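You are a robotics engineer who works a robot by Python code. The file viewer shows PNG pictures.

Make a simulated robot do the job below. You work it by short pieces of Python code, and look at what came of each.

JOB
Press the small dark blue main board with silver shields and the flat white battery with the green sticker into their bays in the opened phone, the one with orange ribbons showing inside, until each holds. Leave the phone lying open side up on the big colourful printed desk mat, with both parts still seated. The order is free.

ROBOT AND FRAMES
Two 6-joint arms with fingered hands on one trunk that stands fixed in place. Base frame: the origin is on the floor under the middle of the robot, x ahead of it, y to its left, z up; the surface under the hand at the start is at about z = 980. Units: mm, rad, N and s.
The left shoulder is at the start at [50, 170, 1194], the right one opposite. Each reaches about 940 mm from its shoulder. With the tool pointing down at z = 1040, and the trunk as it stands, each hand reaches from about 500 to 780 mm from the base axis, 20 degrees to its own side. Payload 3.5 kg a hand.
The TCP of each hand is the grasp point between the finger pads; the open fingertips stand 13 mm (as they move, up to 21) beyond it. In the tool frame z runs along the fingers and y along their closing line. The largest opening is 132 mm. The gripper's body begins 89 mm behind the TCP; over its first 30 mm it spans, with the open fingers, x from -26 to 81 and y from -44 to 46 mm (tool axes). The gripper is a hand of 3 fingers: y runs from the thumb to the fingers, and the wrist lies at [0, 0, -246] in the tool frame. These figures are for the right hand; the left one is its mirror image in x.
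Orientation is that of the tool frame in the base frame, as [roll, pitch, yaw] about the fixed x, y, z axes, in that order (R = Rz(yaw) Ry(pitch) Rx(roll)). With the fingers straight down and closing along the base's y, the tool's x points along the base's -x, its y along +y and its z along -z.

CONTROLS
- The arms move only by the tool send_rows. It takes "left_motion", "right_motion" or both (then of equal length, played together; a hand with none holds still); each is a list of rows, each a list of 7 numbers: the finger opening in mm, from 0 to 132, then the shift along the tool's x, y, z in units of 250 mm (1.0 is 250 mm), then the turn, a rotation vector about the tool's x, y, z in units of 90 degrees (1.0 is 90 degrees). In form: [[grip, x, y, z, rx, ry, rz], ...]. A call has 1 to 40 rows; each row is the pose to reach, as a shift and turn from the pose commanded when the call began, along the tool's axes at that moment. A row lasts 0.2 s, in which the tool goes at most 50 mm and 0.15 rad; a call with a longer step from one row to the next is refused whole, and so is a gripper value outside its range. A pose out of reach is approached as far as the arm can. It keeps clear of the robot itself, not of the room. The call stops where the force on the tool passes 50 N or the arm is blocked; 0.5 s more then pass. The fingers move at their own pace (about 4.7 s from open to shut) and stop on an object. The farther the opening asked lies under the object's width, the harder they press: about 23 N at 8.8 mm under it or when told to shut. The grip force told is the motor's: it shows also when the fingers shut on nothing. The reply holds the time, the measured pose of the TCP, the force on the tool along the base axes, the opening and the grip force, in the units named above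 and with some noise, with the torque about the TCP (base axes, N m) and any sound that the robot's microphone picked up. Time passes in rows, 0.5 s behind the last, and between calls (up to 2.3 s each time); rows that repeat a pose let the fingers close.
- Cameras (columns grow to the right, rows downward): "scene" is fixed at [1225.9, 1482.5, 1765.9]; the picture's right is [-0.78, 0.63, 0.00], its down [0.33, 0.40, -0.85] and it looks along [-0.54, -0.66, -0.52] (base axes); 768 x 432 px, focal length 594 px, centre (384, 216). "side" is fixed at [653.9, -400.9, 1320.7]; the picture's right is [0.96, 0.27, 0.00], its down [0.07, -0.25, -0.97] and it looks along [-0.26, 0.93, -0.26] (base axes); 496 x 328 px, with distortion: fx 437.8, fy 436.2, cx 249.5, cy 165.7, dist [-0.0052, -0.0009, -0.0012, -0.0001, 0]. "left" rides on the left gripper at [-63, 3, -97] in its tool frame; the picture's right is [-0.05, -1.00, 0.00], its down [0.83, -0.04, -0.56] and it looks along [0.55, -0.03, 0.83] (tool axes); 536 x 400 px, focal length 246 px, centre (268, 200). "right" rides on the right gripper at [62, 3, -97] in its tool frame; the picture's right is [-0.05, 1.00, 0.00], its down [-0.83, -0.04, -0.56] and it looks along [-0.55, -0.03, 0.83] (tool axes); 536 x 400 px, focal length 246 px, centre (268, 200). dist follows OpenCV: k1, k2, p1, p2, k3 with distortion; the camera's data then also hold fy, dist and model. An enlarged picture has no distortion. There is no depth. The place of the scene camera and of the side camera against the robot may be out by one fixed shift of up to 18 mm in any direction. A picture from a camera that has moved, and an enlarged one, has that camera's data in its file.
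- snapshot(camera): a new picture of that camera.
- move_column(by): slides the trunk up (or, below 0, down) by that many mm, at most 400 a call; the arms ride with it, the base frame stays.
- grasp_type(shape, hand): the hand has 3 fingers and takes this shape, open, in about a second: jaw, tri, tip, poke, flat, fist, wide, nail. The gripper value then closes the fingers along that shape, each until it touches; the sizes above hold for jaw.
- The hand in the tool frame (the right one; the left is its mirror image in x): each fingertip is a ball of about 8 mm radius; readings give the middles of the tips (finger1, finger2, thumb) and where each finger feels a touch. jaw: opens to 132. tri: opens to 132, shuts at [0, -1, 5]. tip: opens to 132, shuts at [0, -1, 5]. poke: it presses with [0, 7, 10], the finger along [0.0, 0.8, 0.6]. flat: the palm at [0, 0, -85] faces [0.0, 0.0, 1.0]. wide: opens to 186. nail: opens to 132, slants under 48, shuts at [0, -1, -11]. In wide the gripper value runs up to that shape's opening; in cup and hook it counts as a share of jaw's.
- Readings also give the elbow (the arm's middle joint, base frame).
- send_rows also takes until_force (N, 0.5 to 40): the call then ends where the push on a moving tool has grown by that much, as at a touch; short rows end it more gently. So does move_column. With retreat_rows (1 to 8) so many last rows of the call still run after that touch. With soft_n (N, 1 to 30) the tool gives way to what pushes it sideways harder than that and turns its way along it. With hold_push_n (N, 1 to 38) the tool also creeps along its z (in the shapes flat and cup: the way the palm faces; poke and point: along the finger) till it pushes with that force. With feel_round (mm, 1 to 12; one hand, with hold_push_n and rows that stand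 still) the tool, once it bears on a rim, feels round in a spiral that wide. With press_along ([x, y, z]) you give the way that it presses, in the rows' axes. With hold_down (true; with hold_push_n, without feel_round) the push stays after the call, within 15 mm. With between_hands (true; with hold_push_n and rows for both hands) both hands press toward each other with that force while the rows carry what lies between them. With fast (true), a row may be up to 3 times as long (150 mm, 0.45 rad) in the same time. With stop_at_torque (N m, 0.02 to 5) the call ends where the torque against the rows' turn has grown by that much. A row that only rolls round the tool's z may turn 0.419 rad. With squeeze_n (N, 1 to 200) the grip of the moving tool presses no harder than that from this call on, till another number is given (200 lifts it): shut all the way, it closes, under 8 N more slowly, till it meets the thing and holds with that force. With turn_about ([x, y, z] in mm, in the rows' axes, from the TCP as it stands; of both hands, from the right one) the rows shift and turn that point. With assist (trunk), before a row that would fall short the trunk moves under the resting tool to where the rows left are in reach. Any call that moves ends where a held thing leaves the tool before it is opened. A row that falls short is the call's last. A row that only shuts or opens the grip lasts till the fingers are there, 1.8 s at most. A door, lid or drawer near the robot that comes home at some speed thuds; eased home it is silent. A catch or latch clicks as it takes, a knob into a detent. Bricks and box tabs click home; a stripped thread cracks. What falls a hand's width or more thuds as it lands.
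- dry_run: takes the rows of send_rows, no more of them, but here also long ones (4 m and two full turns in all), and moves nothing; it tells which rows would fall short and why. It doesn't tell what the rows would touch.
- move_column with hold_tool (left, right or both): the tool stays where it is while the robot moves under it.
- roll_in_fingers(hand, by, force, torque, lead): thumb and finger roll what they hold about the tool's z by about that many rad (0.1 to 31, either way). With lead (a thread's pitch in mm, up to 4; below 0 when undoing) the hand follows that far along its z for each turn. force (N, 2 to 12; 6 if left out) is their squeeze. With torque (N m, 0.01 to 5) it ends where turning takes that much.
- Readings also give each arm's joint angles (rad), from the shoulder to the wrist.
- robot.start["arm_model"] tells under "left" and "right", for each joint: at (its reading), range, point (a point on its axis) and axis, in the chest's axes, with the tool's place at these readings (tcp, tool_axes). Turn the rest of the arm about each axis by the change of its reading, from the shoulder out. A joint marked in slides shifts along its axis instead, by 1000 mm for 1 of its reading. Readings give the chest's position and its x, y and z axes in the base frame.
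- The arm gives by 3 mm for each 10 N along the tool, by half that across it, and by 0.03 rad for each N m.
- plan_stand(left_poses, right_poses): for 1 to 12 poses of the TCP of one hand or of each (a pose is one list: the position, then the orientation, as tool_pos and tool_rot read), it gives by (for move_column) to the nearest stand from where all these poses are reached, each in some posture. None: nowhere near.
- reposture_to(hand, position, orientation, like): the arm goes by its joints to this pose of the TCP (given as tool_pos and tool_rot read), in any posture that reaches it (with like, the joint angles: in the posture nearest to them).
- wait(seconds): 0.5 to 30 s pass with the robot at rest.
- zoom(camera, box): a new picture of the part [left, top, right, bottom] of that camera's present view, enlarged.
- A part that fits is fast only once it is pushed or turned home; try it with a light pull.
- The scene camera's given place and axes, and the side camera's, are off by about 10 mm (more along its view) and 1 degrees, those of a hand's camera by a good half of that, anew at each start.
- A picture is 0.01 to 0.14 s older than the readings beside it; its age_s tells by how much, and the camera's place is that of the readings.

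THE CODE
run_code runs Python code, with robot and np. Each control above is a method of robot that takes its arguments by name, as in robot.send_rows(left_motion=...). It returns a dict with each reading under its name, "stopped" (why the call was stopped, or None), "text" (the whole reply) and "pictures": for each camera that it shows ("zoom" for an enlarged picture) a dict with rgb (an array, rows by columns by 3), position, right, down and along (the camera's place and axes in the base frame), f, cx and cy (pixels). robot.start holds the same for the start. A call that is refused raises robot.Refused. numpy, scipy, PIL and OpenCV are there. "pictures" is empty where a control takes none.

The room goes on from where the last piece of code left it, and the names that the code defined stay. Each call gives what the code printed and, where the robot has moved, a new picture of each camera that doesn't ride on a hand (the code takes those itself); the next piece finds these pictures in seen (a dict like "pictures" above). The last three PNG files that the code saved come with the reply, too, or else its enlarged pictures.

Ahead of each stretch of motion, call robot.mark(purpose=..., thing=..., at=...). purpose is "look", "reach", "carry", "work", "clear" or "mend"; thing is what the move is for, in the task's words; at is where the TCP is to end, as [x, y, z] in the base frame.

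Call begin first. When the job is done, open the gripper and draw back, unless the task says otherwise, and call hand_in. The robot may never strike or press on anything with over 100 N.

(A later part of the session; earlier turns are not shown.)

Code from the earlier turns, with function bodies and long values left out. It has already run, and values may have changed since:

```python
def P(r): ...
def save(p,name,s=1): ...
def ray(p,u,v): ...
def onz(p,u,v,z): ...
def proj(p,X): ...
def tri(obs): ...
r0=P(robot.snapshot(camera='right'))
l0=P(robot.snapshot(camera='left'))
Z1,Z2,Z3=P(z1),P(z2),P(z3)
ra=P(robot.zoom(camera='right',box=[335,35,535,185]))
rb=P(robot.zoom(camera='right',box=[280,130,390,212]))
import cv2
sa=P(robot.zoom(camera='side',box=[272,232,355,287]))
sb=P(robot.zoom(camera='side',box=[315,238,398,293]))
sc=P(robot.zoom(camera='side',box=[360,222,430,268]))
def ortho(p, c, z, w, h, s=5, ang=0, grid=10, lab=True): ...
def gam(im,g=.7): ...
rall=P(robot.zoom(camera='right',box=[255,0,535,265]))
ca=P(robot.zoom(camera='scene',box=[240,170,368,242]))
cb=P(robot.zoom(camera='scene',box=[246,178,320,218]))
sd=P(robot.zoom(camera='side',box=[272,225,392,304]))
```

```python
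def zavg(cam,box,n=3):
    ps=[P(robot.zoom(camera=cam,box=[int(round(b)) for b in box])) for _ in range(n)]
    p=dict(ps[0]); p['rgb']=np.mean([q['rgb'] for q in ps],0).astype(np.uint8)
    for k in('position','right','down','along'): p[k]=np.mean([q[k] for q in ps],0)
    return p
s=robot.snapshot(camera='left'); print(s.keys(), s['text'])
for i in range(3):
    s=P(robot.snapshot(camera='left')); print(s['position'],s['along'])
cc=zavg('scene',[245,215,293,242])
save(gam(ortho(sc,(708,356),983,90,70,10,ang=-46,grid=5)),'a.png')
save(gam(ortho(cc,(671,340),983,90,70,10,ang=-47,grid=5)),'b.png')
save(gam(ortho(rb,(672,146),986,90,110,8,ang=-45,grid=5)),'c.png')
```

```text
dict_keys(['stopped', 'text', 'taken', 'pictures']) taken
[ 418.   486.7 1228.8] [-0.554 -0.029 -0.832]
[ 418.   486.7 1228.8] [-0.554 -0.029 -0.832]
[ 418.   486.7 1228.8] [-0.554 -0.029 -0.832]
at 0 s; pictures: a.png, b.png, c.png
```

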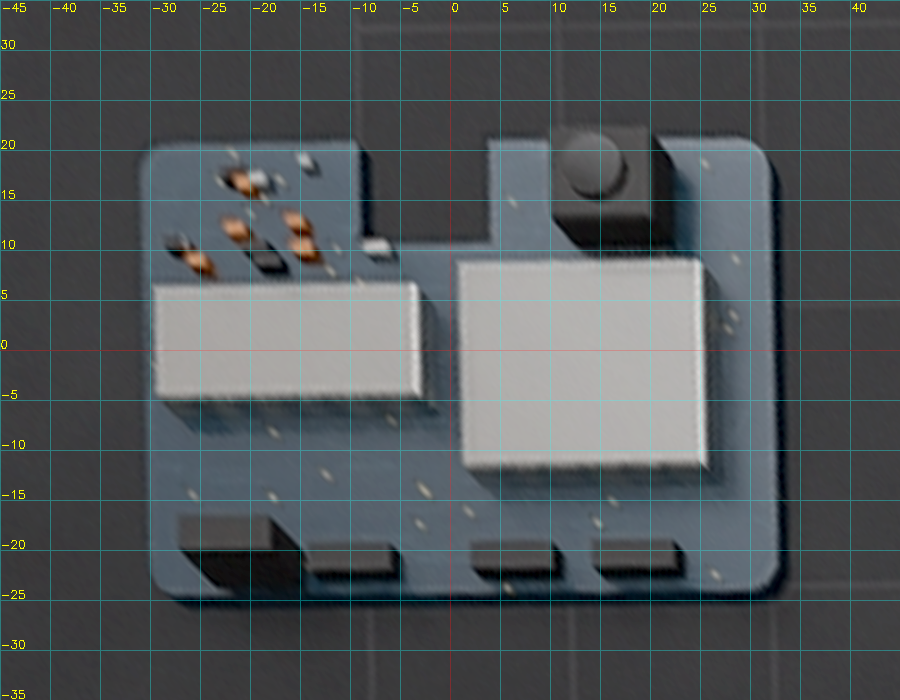

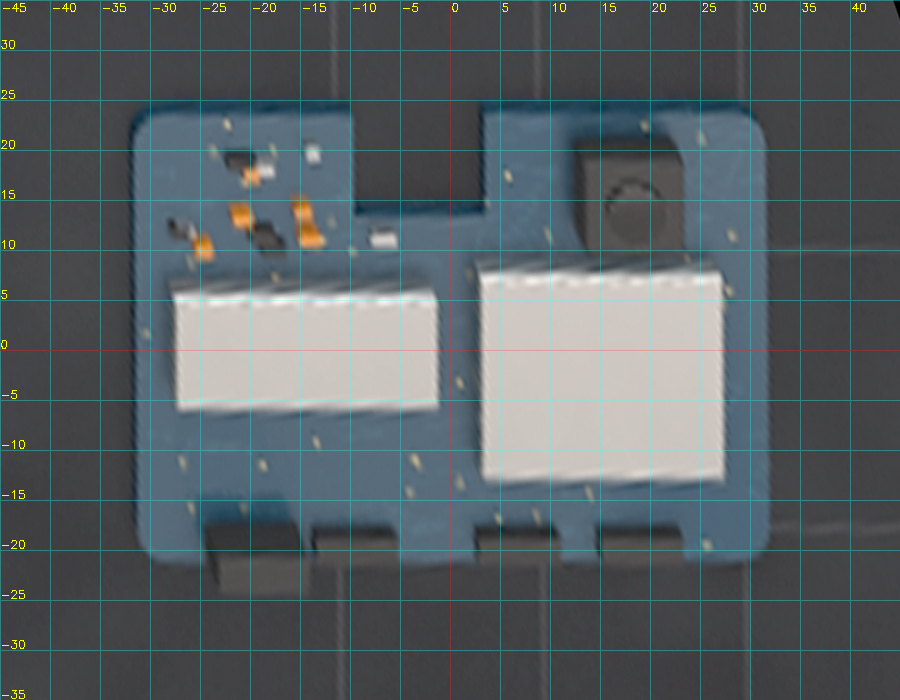

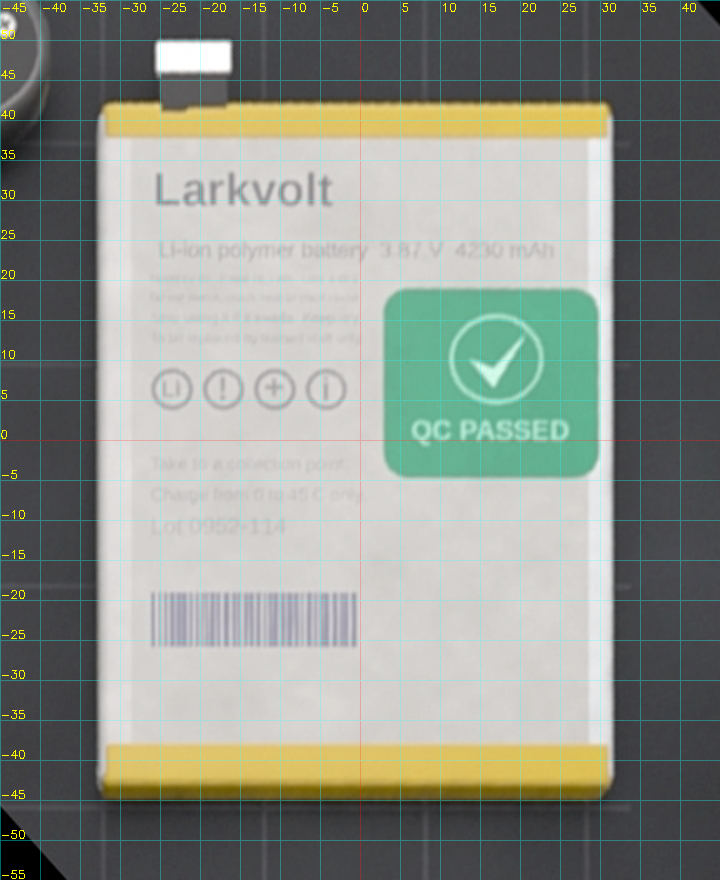

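```python
from scipy.spatial.transform import Rotation as Rot, Slerp
from scipy.interpolate import PchipInterpolator, CubicSpline
R0=np.diag([-1.,1,-1])
def Rz(d): return Rot.from_euler('z',d,degrees=True).as_matrix()
def Rpsi(psi,tx=0,ty=0): return Rz(psi)@R0@Rot.from_rotvec(np.radians([tx,ty,0])).as_matrix()
last=dict(robot.start); log=[]
def pose(h='left',r=None):
    r=r or last
    return np.array(r[h+'_tool_pos'],float),Rot.from_euler('xyz',r[h+'_tool_rot']).as_matrix()
cmd={h:pose(h) for h in('left','right')}; grip={'left':132.,'right':132.}
def show(r,h='left'):
    print('stopped:',r['stopped'],'t',r.get('time_s'))
    print({k[len(h)+1:]:v for k,v in r.items() if k.startswith(h) and 'elbow' not in k})
    print({k:v for k,v in r.items() if not k.startswith(('left','right','chest a')) and k not in('pictures','text','stopped','time_s')})
def row(h,p,R,g):
    p0,Rc=cmd[h]
    return [float(g)]+[float(x) for x in Rc.T@(np.array(p)-p0)/250]+[float(x) for x in Rot.from_matrix(Rc.T@R).as_rotvec()/(np.pi/2)]
def path(h,pts,R1=None,g=None,v=32,w=.12,rwin=(0,1),n=None,gwin=0):
    # smooth curve (Bezier with the inner points as handles), eased in time
    p0,Rc=cmd[h]; R1=Rc if R1 is None else R1; g=grip[h] if g is None else g
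    C=np.array([p0]+[np.array(p,float) for p in pts]); k=len(C)-1
    from scipy.special import comb
    u=np.linspace(0,1,400); B=sum(comb(k,i)*(u**i*(1-u)**(k-i))[:,None]*C[i] for i in range(k+1))
    L=np.r_[0,np.cumsum(np.linalg.norm(np.diff(B,axis=0),axis=1))]
    rv=Rot.from_matrix(Rc.T@R1).as_rotvec()
    def ease(t,a=.3):
        t=np.clip(t,0,1); vm=1/(1-a)
        return np.where(t<a,vm*t*t/2/a,np.where(t>1-a,1-vm*(1-t)**2/2/a,vm*(t-a/2)))
    if n is None: n=int(np.ceil(max(2,L[-1]/v/.7,np.linalg.norm(rv)/w/.7/(rwin[1]-rwin[0]))))
    out=[]
    for i in range(1,n+1):
        t=i/n; s=ease(t)*L[-1]
        p=np.array([np.interp(s,L,B[:,j]) for j in range(3)])
        out.append((p,Rc@Rot.from_rotvec(rv*ease((t-rwin[0])/(rwin[1]-rwin[0]))).as_matrix(),g if t>=gwin else grip[h]))
    return out
def send(left=None,right=None,dry=False,quiet=False,**kw):
    global last
    a={}
    for h,ps in(('left',left),('right',right)):
        if ps: a[h+'_motion']=[row(h,*q) for q in ps]
    if dry:
        r=robot.dry_run(**a); print(len(left or right),r['text']); return r
    r=robot.send_rows(**a,**kw); last=r; log.append(r)
    for h,ps in(('left',left),('right',right)):
        if ps:
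            grip[h]=ps[-1][2]
            if r['stopped'] or 'hold_push_n' in kw: cmd[h]=(pose(h)[0],ps[-1][1])
            else: cmd[h]=(np.array(ps[-1][0]),ps[-1][1])
            if not quiet: show(r,h); print('cmd',cmd[h][0],'err',pose(h)[0]-cmd[h][0],np.degrees(Rot.from_matrix(pose(h)[1]@cmd[h][1].T).as_rotvec()))
    return r
cmd['left']=(cmd['left'][0],Rpsi(0)); cmd['right']=(cmd['right'][0],Rpsi(0))
T=[710,350,1030]
ps=path('left',[[640,375,1130],T],Rpsi(-45),g=48)
send(ps,dry=True)
robot.mark(purpose='reach',thing='main board',at=T)
r=robot.grasp_type(shape='nail',hand='left'); last=r; show(r)
r=send(ps)
L1=P(robot.snapshot(camera='left')); L1r=r; save(L1,'a.png',2)
```

```text
19 every row is in reach
left fingertips at the last pose, as now bent (base frame): [[772.0, 393.0, 1025.0], [755.0, 410.0, 1025.0], [658.0, 296.0, 1026.0]]
stopped: None t 0.9
{'tool_pos': [354.0, 484.8, 1132.5], 'tool_rot': [-3.14, 0.0, 3.14], 'contact_force': [0.9, 0.5, 1.0], 'ft_torque': [0.01, -0.03, 0.0], 'grip_width': 132.1, 'grip_force': 0.2, 'shape': 'nail', 'fingertips': [[-11.6, 74.4, 4.3], [11.9, 73.6, 5.0], [0.0, -74.4, 3.8]], 'joint angles': [0.799, 1.97, 0.0, 0.054, 0.0, -1.972, 0.771]}
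{'trunk travel left (down, up)': [-679.0, 31.0], 'chest position': [0.4, -0.3, 1193.0]}
stopped: None t 6.1
{'tool_pos': [710.4, 349.6, 1030.1], 'tool_rot': [3.138, 0.001, 2.356], 'contact_force': [-0.2, -0.4, 1.0], 'ft_torque': [-0.02, -0.02, -0.01], 'grip_width': 48.7, 'grip_force': 0.1, 'shape': 'nail', 'fingertips': [[-12.2, 31.3, -10.7], [12.2, 32.5, -11.3], [-0.1, -33.7, -12.3]], 'joint angles': [0.265, 1.691, 0.0, 0.269, 0.0, -1.688, 0.518], "joints allow a turn about the tool's z of": [3.491, -2.443]}
{'trunk travel left (down, up)': [-679.0, 31.0], 'chest position': [0.9, -0.5, 1193.0]}
cmd [ 710.  350. 1030.] err [ 0.4 -0.4  0.1] [ 0.105 -0.186 -0.011]
at 6 s; pictures: scene, side, a.png
```

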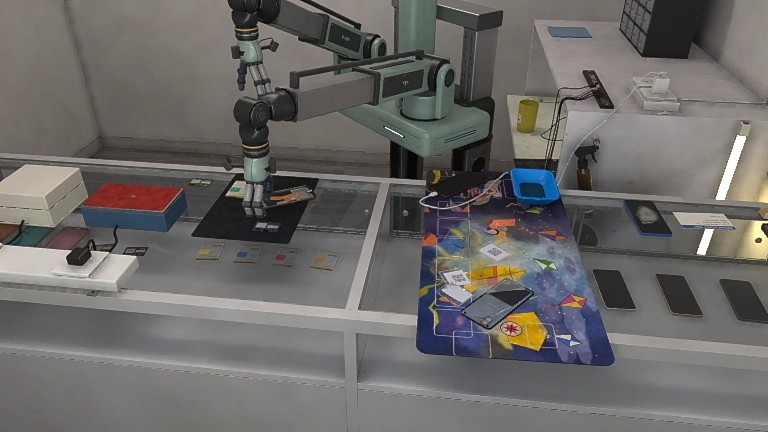

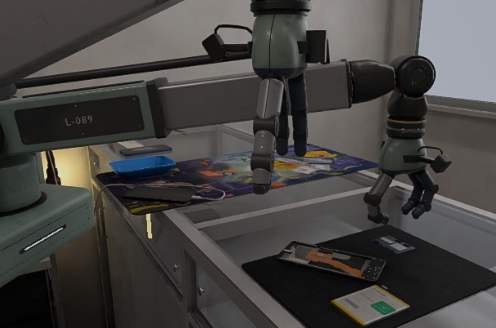

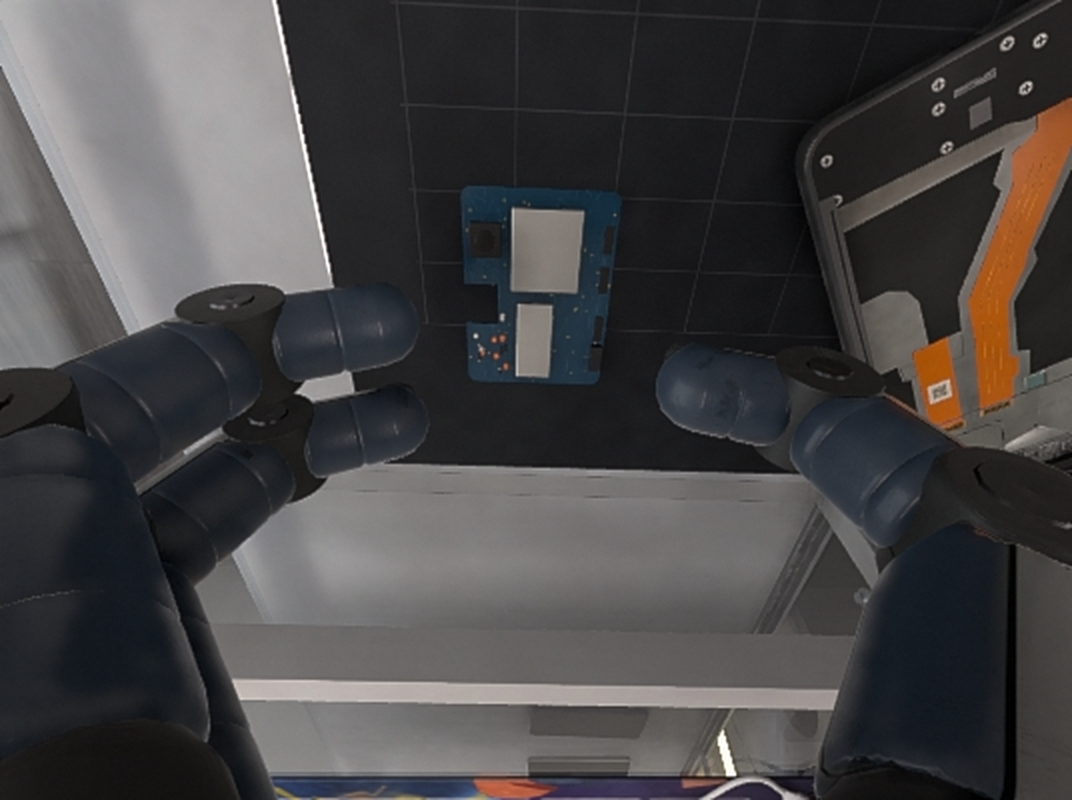

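```python
f1=zavg('side',[355,180,440,236]); save(gam(f1['rgb'],.55),'a.png',2.5)
f2=zavg('left',[180,80,380,240]); save(gam(f2['rgb'],.55),'b.png',2.5)
f3=zavg('scene',[225,190,290,227]); save(gam(f3['rgb'],.55),'c.png',1.5)
print({a:b for a,b in f1.items() if a!='rgb'});print({a:b for a,b in f2.items() if a!='rgb'})
```

```text
{'position': array([ 653.9, -400.9, 1320.7]), 'right': array([0.963, 0.269, 0.   ]), 'down': array([ 0.07 , -0.252, -0.965]), 'along': array([-0.26 ,  0.93 , -0.261]), 'f': 2516.2, 'cx': -603.9, 'cy': -82.6, 'age_s': 0.041}
{'position': array([ 756.6,  306.3, 1127.9]), 'right': array([-0.67 , -0.742, -0.005]), 'down': array([-0.62 ,  0.556,  0.554]), 'along': array([-0.409,  0.374, -0.833]), 'f': 615.6, 'cx': 238.0, 'cy': 300.0, 'age_s': 0.049}
at 6 s; pictures: a.png, b.png, c.png
```

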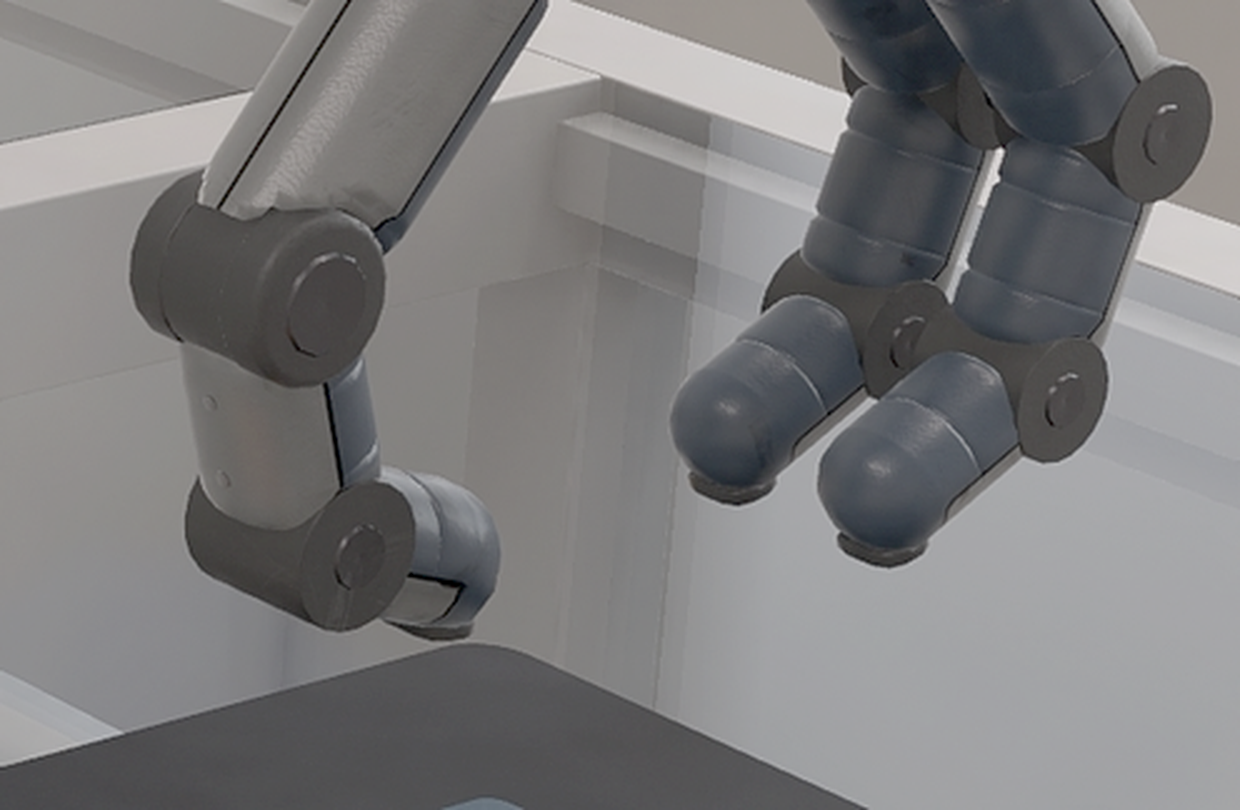

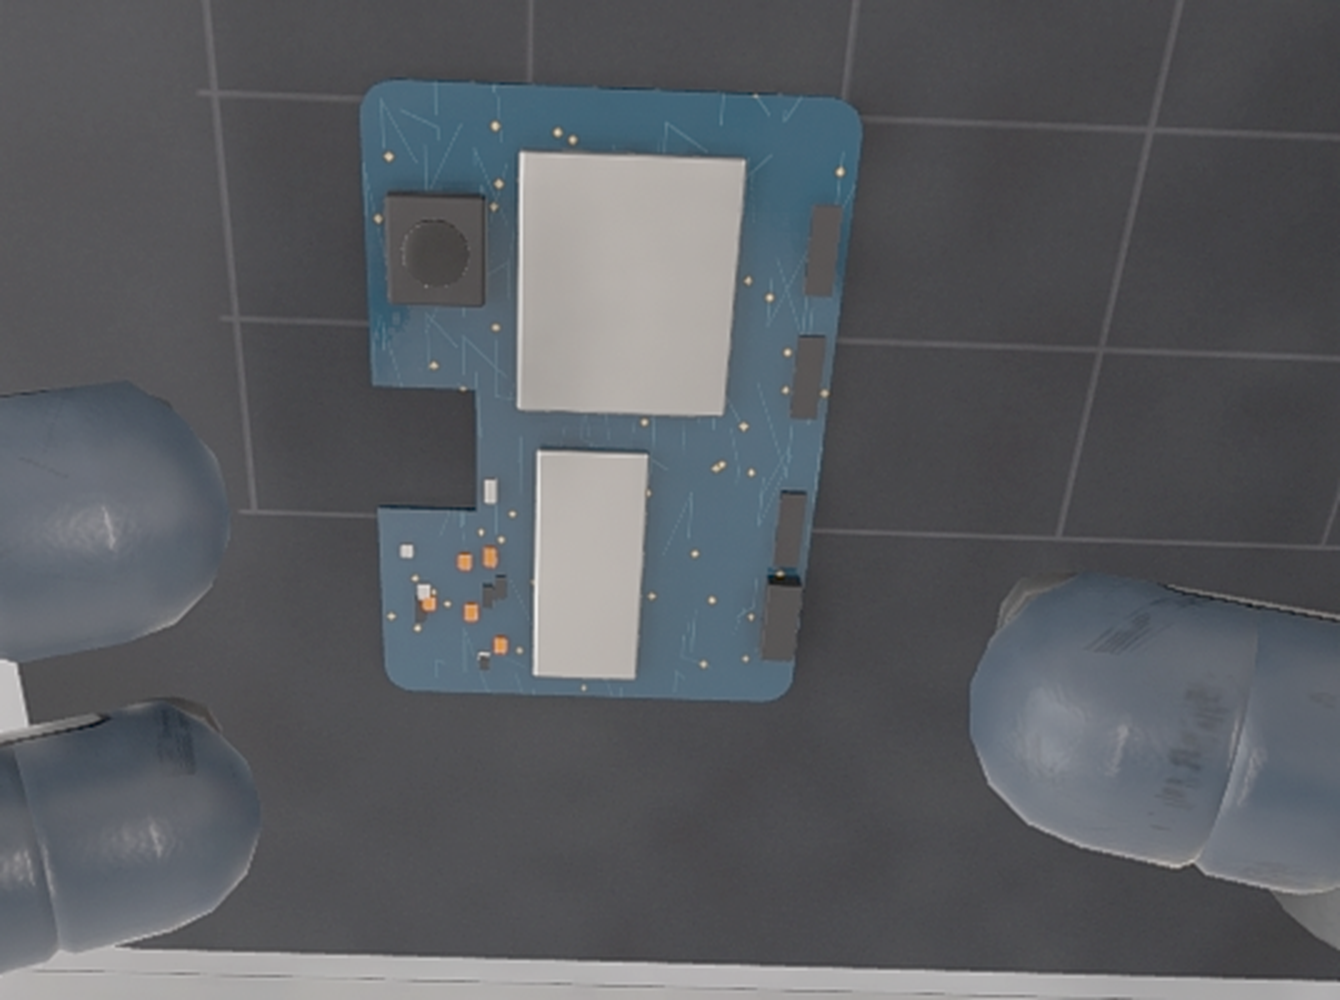

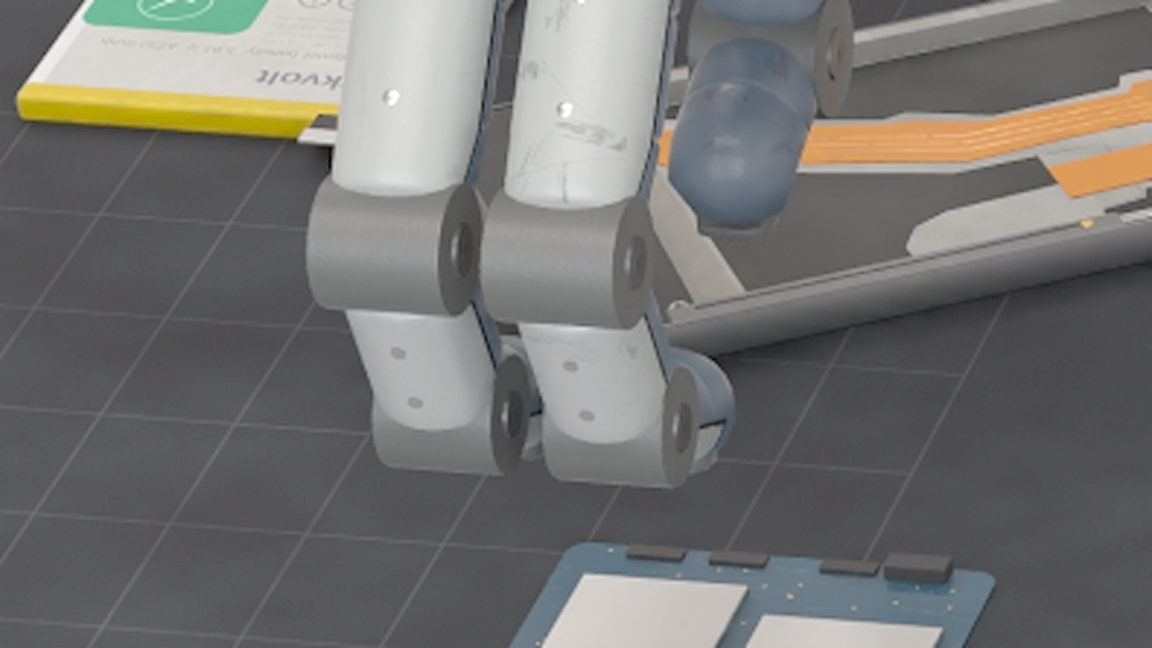

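```python
def tips(r=None,h='left'):
    r=r or last; p,R=pose(h,r); return p+np.array(r[h+'_fingertips'])@R.T
def sil(p,C,rad,n=60):
    d=C-p['position'];D=np.linalg.norm(d);d=d/D
    a=np.cross(d,[0,0,1.]);a/=np.linalg.norm(a);b=np.cross(d,a);t=np.linspace(0,2*np.pi,n)
    return proj(p,C-d*rad**2/D+rad*np.sqrt(1-(rad/D)**2)*(np.cos(t)[:,None]*a+np.sin(t)[:,None]*b))
def draw(p,polys,s=2.5,g=.6,col=(255,0,0)):
    im=cv2.resize(gam(p['rgb'],g),None,fx=s,fy=s,interpolation=cv2.INTER_CUBIC)
    for q in polys: cv2.polylines(im,[np.round((np.array(q)*s-.5)*16).astype(np.int32)],False,col,1,cv2.LINE_AA,4)
    return im
save(draw(f1,[sil(f1,C,r_) for C,r_ in zip(tips(),(8,8,9))]),'a.png')
f4=zavg('left',[150,80,400,267])
save(draw(f4,[sil(f4,C,r_) for C,r_ in zip(tips(),(8,8,9))]),'b.png')
save(gam(ortho(f2,(708,356),983,90,70,10,ang=-45,grid=5)),'c.png')
```

```text
at 6 s; pictures: a.png, b.png, c.png
```

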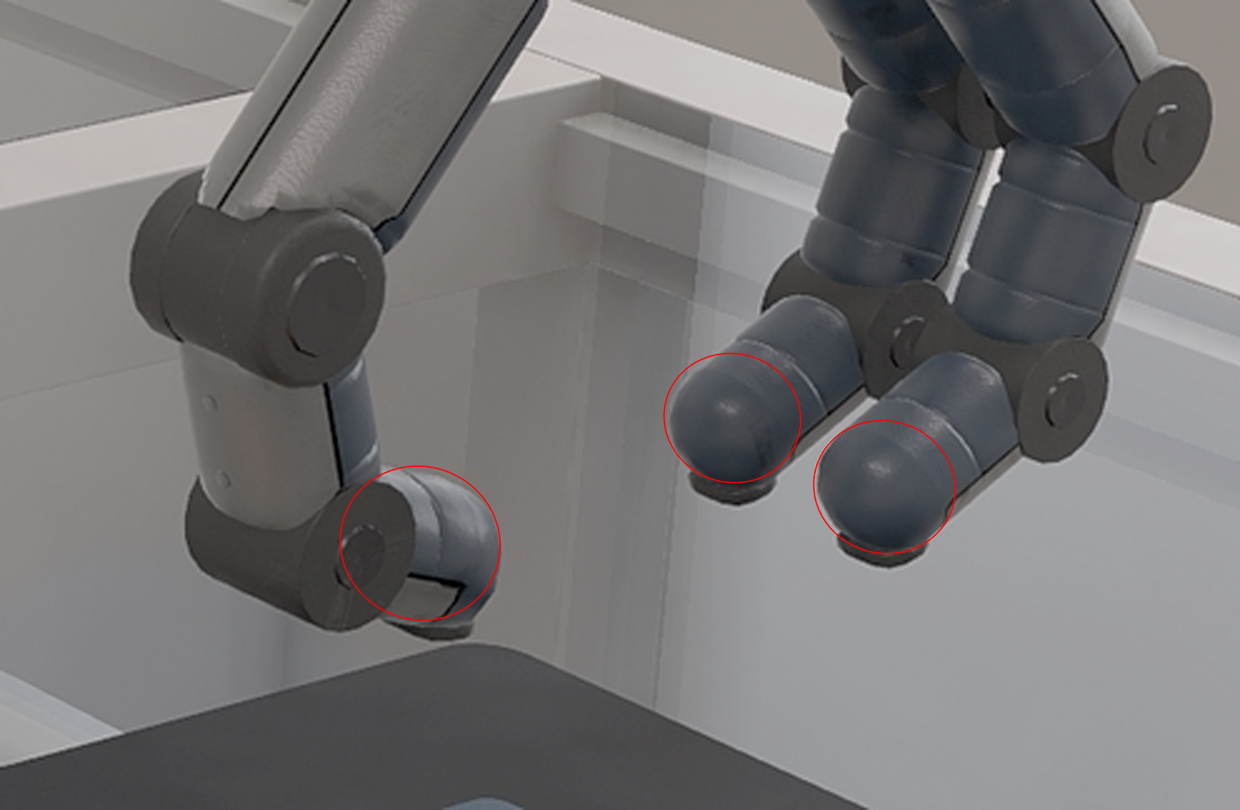

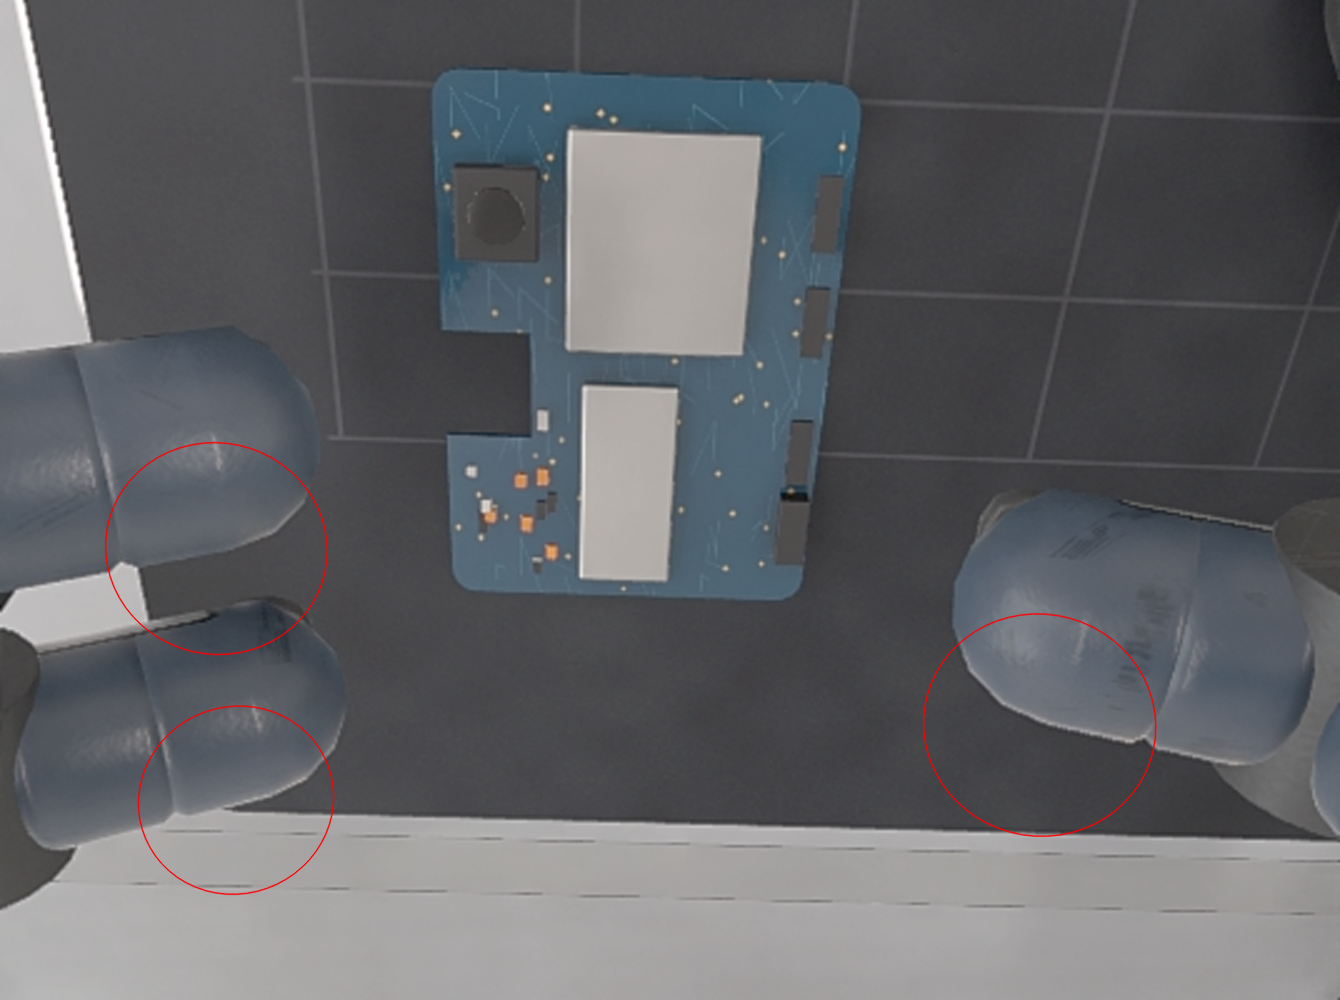

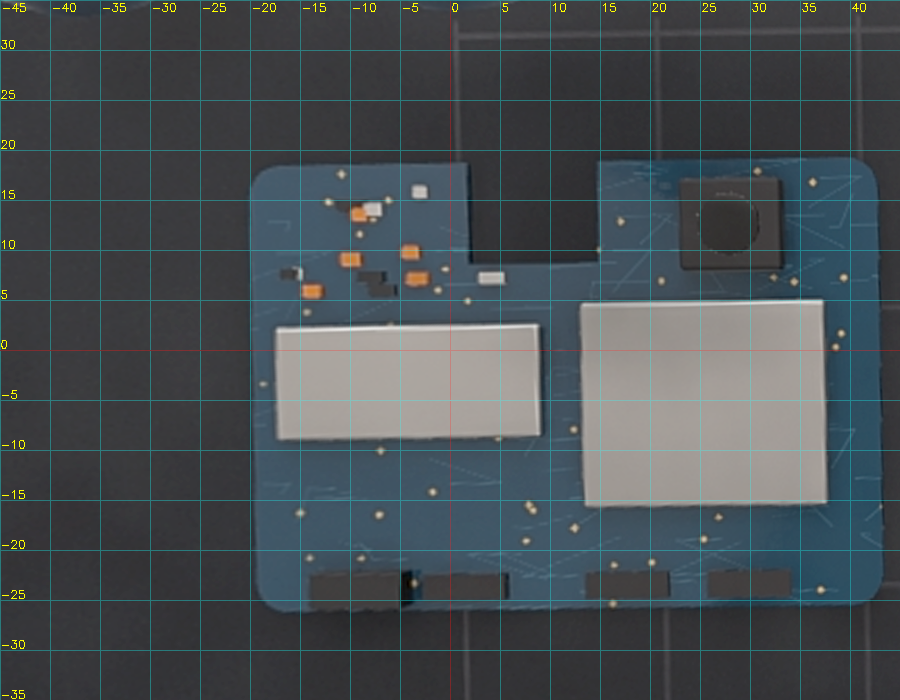

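```python
def Rc_(p):
    M=np.c_[p['right'],p['down'],p['along']]; u,_,v=np.linalg.svd(M); return u@v
for p,r_,h in((l0,robot.start,'left'),(L1,L1r,'left'),(r0,robot.start,'right'),(P(robot.snapshot(camera='right')),last,'right')):
    t,R=pose(h,r_); print(R.T@(p['position']-t),np.degrees(Rot.from_matrix(R.T@Rc_(p)).as_rotvec()),p['position'],t)
gl=[zavg('left',b) for b in([180,0,380,150],[330,0,530,150],[180,80,380,230],[330,80,530,230])]
gs=[zavg('side',b,5) for b in([345,222,445,288],[390,250,490,316],[250,250,350,316],[300,262,400,328])]
gr=[zavg('right',b) for b in([270,30,430,150],[300,140,460,260])]
gc=[zavg('scene',b,5) for b in([195,170,323,242],)]
def mosaic(ps,*a,**k):
    out=None
    for p in ps:
        im=ortho(p,*a,**k,grid=0)
        out=im if out is None else np.where((out.sum(2,keepdims=True)==0),im,out)
    return out
ims=[mosaic(ps,(650,240),982,240,330,2.5,ang=-45) for ps in(gl,gs,gr,gc)]
save(np.clip(np.hstack(ims[:2])*3.,0,255).astype(np.uint8),'a.png');save(np.clip(np.hstack(ims[2:])*3.,0,255).astype(np.uint8),'b.png')
```

```text
[-63.997   2.259 -96.199] [-25.838  27.333 -90.059] [ 418.   486.7 1228.8] [ 354.   484.6 1132.6]
[-63.383   2.414 -97.729] [-25.942  27.218 -90.018] [ 756.6  306.3 1127.9] [ 710.4  349.6 1030.1]
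[ 62.494   2.59  -95.445] [-26.045 -27.255  90.158] [ 501.6   59.8 1301.4] [ 564.    57.  1205.9]
[ 62.697   1.981 -98.643] [-25.931 -27.293  90.07 ] [ 501.1   58.6 1301.4] [ 563.7   56.4 1202.7]
at 6 s; pictures: a.png, b.png
```

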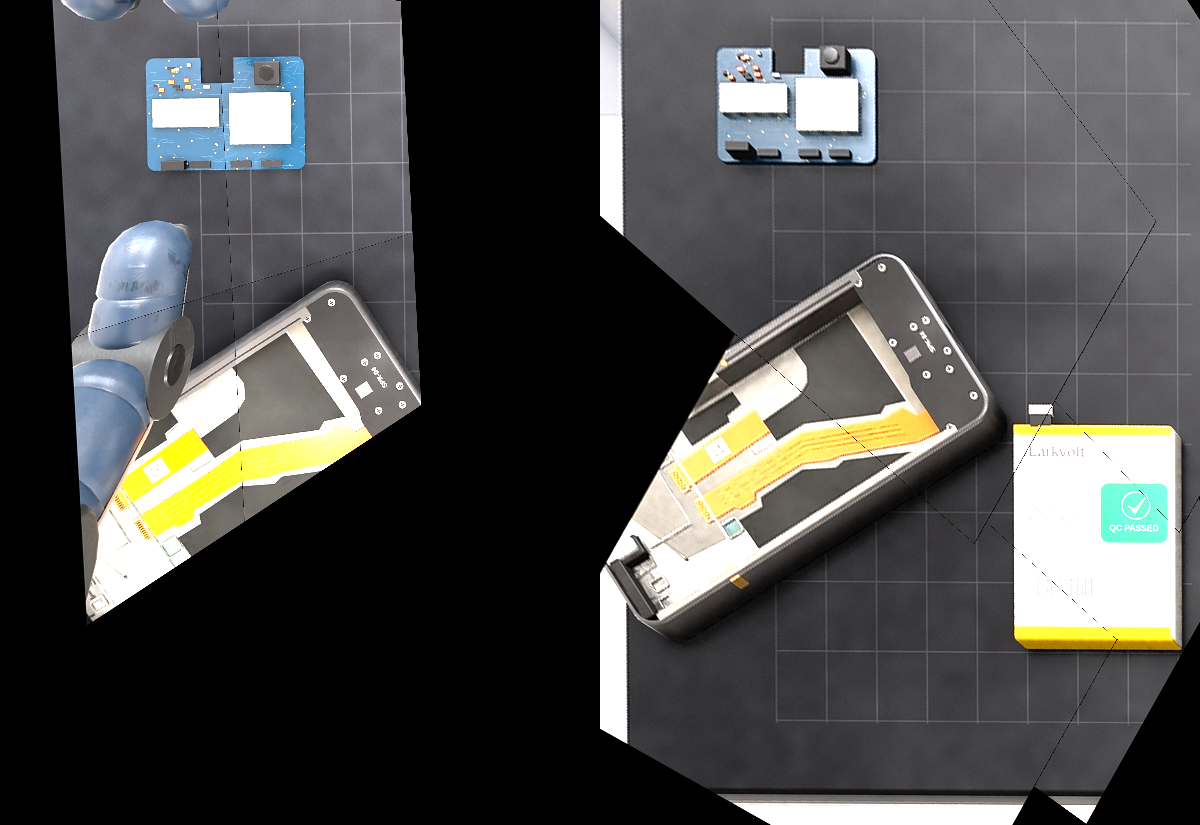

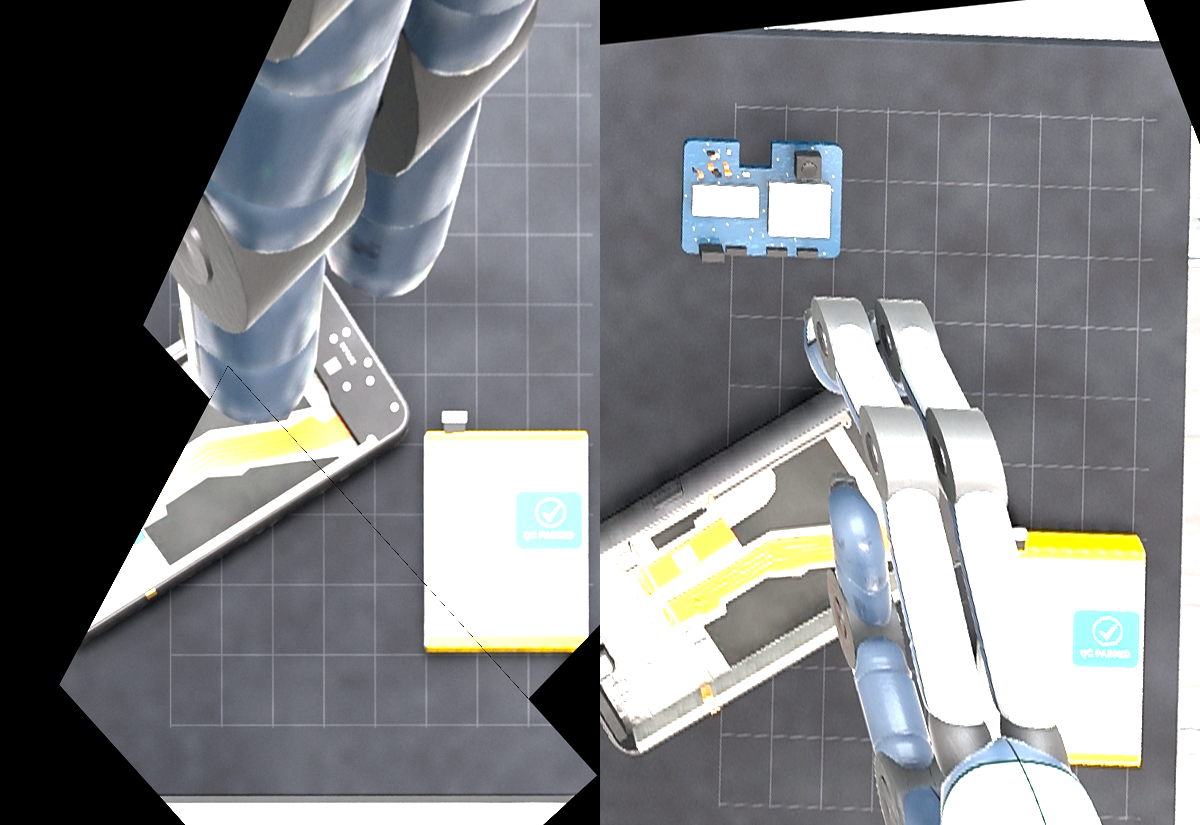

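```python
from scipy.optimize import least_squares
from scipy.ndimage import gaussian_filter1d, map_coordinates
def fixed(p,c):  # c: shift (3) and turn (3, deg) in the camera's own axes
    R=Rc_(p); q=dict(p); q['position']=p['position']+R@c[:3]; R2=R@Rot.from_rotvec(np.radians(c[3:6])).as_matrix()
    q['right'],q['down'],q['along']=R2.T; return q
def loc2w(px,py): return np.array([650,240,982.])+Rz(-45)@np.array([(px-300)/2.5,(412.5-py)/2.5,0])
G=np.r_[loc2w(172,19),-44.6,20.1,28.05]
def gp(i,j,G): return G[:3]+Rz(G[3])@np.array([i*G[4],-j*G[5],0])
init={'left':(gl,{(0,0):(198,24),(3,0):(351,22),(0,3):(202,235),(3,3):(354,233),(4,4):(406,302)}),
'side':(gs,{(0,0):(172,19),(0,10):(177,721),(8,10):(579,723),(8,0):(578,23)}),
'right':(gr,{(0,10):(171,725),(6,10):(477,726),(8,0):(578,25),(7,4):(528,304)}),
'scene':(gc,{(0,0):(136,106),(0,10):(120,805),(8,0):(543,120),(8,5):(535,470)})}
CAL={}
for k,(ps_,d) in init.items():
    p=ps_[0]; uv={ij:proj(p,loc2w(*q)) for ij,q in d.items()}
    CAL[k]=least_squares(lambda c:np.r_[np.concatenate([proj(fixed(p,c),gp(*ij,G))-u for ij,u in uv.items()]),c[:3]/10,c[3:]],np.zeros(6)).x
def detect_grid(p,c,G,rng=2.):
    q=fixed(p,c); out=[]; H,W=p['rgb'].shape[:2]; gray=p['rgb'].astype(float).mean(2)
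    t=np.arange(-5,5.01,.1); R=Rz(G[3])
    for i in range(9):
        for j in range(11):
            X=gp(i,j,G)
            if (X-q['position'])@q['along']<30: continue
            XX=X+t[None,:,None]*R[:,0]+t[:,None,None]*R[:,1]
            uv=proj(q,XX.reshape(-1,3))
            if uv.min()<2 or uv[:,0].max()>W-2 or uv[:,1].max()>H-2: continue
            im=map_coordinates(gray,[uv[:,1]-.5,uv[:,0]-.5],order=1).reshape(len(t),-1)
            m=np.median(im); a=im.mean(0)-m; b=im.mean(1)-m
            res=cv2.GaussianBlur(im-m-a[None]-b[:,None],(0,0),6)
            if im.max()>m*2.3+12 or np.ptp(res)>.3*m+2: continue
            o=[]
            for pr in(a,b):
                s=gaussian_filter1d(pr,2.5)-gaussian_filter1d(pr,10); w=np.abs(t)<=rng
                kk=np.argmax(np.where(w,s,-99)); far=np.abs(t-t[kk])>1.2
                if s[kk]<max(.8,3.5*s[far].max()) or abs(t[kk])>rng-.15: break
                o.append(t[kk]+.1*.5*(s[kk-1]-s[kk+1])/(s[kk-1]-2*s[kk]+s[kk+1]))
            if len(o)==2: out.append(((i,j),proj(q,X+R@np.r_[o,0])))
    return out
GO=[]
for k,(ps_,d) in init.items():
    ob=[(p,ij,uv) for p in ps_ for ij,uv in detect_grid(p,CAL[k],G)]
    GO+=[(k,)+o for o in ob]; print(k,len(ob))
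NOM=np.array([-63.,3,-97]); 
RN=Rot.from_rotvec(np.radians([-25.9,27.27,-90.05])).as_matrix()
def toolcam(p):
    R=Rc_(p)@RN.T; return p['position']-R@NOM,R
tp,tR=toolcam(f4); print('tool by camera',tp,np.degrees(Rot.from_matrix(tR@Rpsi(-45).T).as_rotvec()))
TIP=tp+np.array(L1r['left_fingertips'])@tR.T
# outline points of the tips (pictures enlarged 2.5 times)
EO=[('left',f4,0,[(232,326),(275,349),(305,388),(319,438),(308,495),(280,527),(245,545)]),
('left',f4,1,[(262,600),(305,621),(335,655),(347,695),(336,745),(310,778),(275,795)]),
('left',f4,2,[(1055,490),(1000,520),(962,575),(953,620),(968,668),(1000,703),(1045,724)]),
('side',f1,0,[(818,485),(826,455),(828,520),(860,546),(890,550),(920,540)]),
('side',f1,1,[(670,420),(678,392),(680,455),(710,481),(740,486),(768,475)]),
('side',f1,2,[(499,545),(492,512),(470,486),(495,580),(478,610)])]
def perp(q,uv,X):
    o,d=ray(q,*uv); e=(X-o)-d*((X-o)@d); return np.array([e@q['right'],e@q['down']])
names=['left','side','right','scene']
def resid(x):
    C={k:x[6*i:6*i+6] for i,k in enumerate(names)}; g=x[24:30]; T=x[30:39].reshape(3,3); rad=x[[39,39,40]]; r=[]; F={}
    for k,p,ij,uv in GO:
        q=F.setdefault(id(p),None) or fixed(p,C[k]); F[id(p)]=q; r.append(perp(q,uv,gp(*ij,g))/.06)
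    for k,p,i,pts in EO:
        q=fixed(p,C[k])
        for u in pts:
            o,d=ray(q,*(np.array(u)/2.5)); r.append([(np.linalg.norm(np.cross(T[i]-o,d))-rad[i])/.25])
    r.append((T-TIP).ravel()/.5)
    for k,sp,sr in(('left',5,.5),('side',10,1),('right',5,.5),('scene',15,1)): r+= [C[k][:3]/sp,C[k][3:]/sr]
    return np.concatenate(r)
sol=least_squares(resid,np.r_[np.concatenate([CAL[k] for k in names]),G,TIP.ravel(),8,9],loss='soft_l1')
x=sol.x; sd_=np.sqrt(np.diag(np.linalg.inv(sol.jac.T@sol.jac)))
for i,k in enumerate(names): CAL[k]=x[6*i:6*i+6]; print(k,CAL[k],sd_[6*i:6*i+6])
G=x[24:30]; print(G,sd_[24:30],x[30:39].reshape(3,3)-TIP,x[39:],np.sqrt(np.mean(sol.fun**2)))
```

```text
left 24
side 82
right 36
scene 44
tool by camera [ 710.349  349.005 1030.822] [ 0.136 -0.221 -0.059]
left [-0.817  7.8    4.994 -0.424 -0.194  0.835] [0.554 0.428 0.767 0.119 0.176 0.232]
side [ 5.384 -6.245 -1.839 -0.316 -0.402  0.266] [3.906 0.824 5.425 0.012 0.265 0.073]
right [ 2.538 -0.741  3.875 -0.249  0.017  0.108] [2.296 1.283 2.467 0.028 0.159 0.229]
scene [  3.787   8.592 -14.463  -0.063  -0.998  -0.994] [ 6.316  0.96  10.192  0.016  0.234  0.143]
[723.942 385.172 983.263 -44.993  20.166  27.738] [0.371 0.588 0.556 0.274 0.143 0.197] [[-0.043  0.438  0.259]
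 [-0.004 -1.277  0.025]
 [ 0.053  0.056 -0.261]] [7.845 9.299] 0.7162731026621922
at 6 s; pictures: none, as the robot has not moved
```

```python
def FX(p,k): return fixed(p,CAL[k])
save(gam(ortho(FX(f2,'left'),(708,354),984.2,90,70,10,ang=-45,grid=5)),'a.png')
rr=[zavg('right',b) for b in([400,35,510,117],[365,100,485,190])]
A=ortho(FX(rr[0],'right'),(606,259),990,180,90,8,ang=-12.3,grid=5);B=ortho(FX(rr[1],'right'),(606,259),990,180,90,8,ang=-12.3,grid=5)
A[:,660:]=B[:,660:]
save(gam(A),'b.png')
A=ortho(FX(sa,'side'),(606,259),990,180,90,8,ang=-12.3,grid=5);B=ortho(FX(sb,'side'),(606,259),990,180,90,8,ang=-12.3,grid=5)
A[:,720:]=B[:,720:]
C_=ortho(FX(cb,'scene'),(606,259),990,180,90,8,ang=-12.3,grid=5)
save(gam(np.vstack([A,C_])),'c.png')
```

```text
at 6 s; pictures: a.png, b.png, c.png
```

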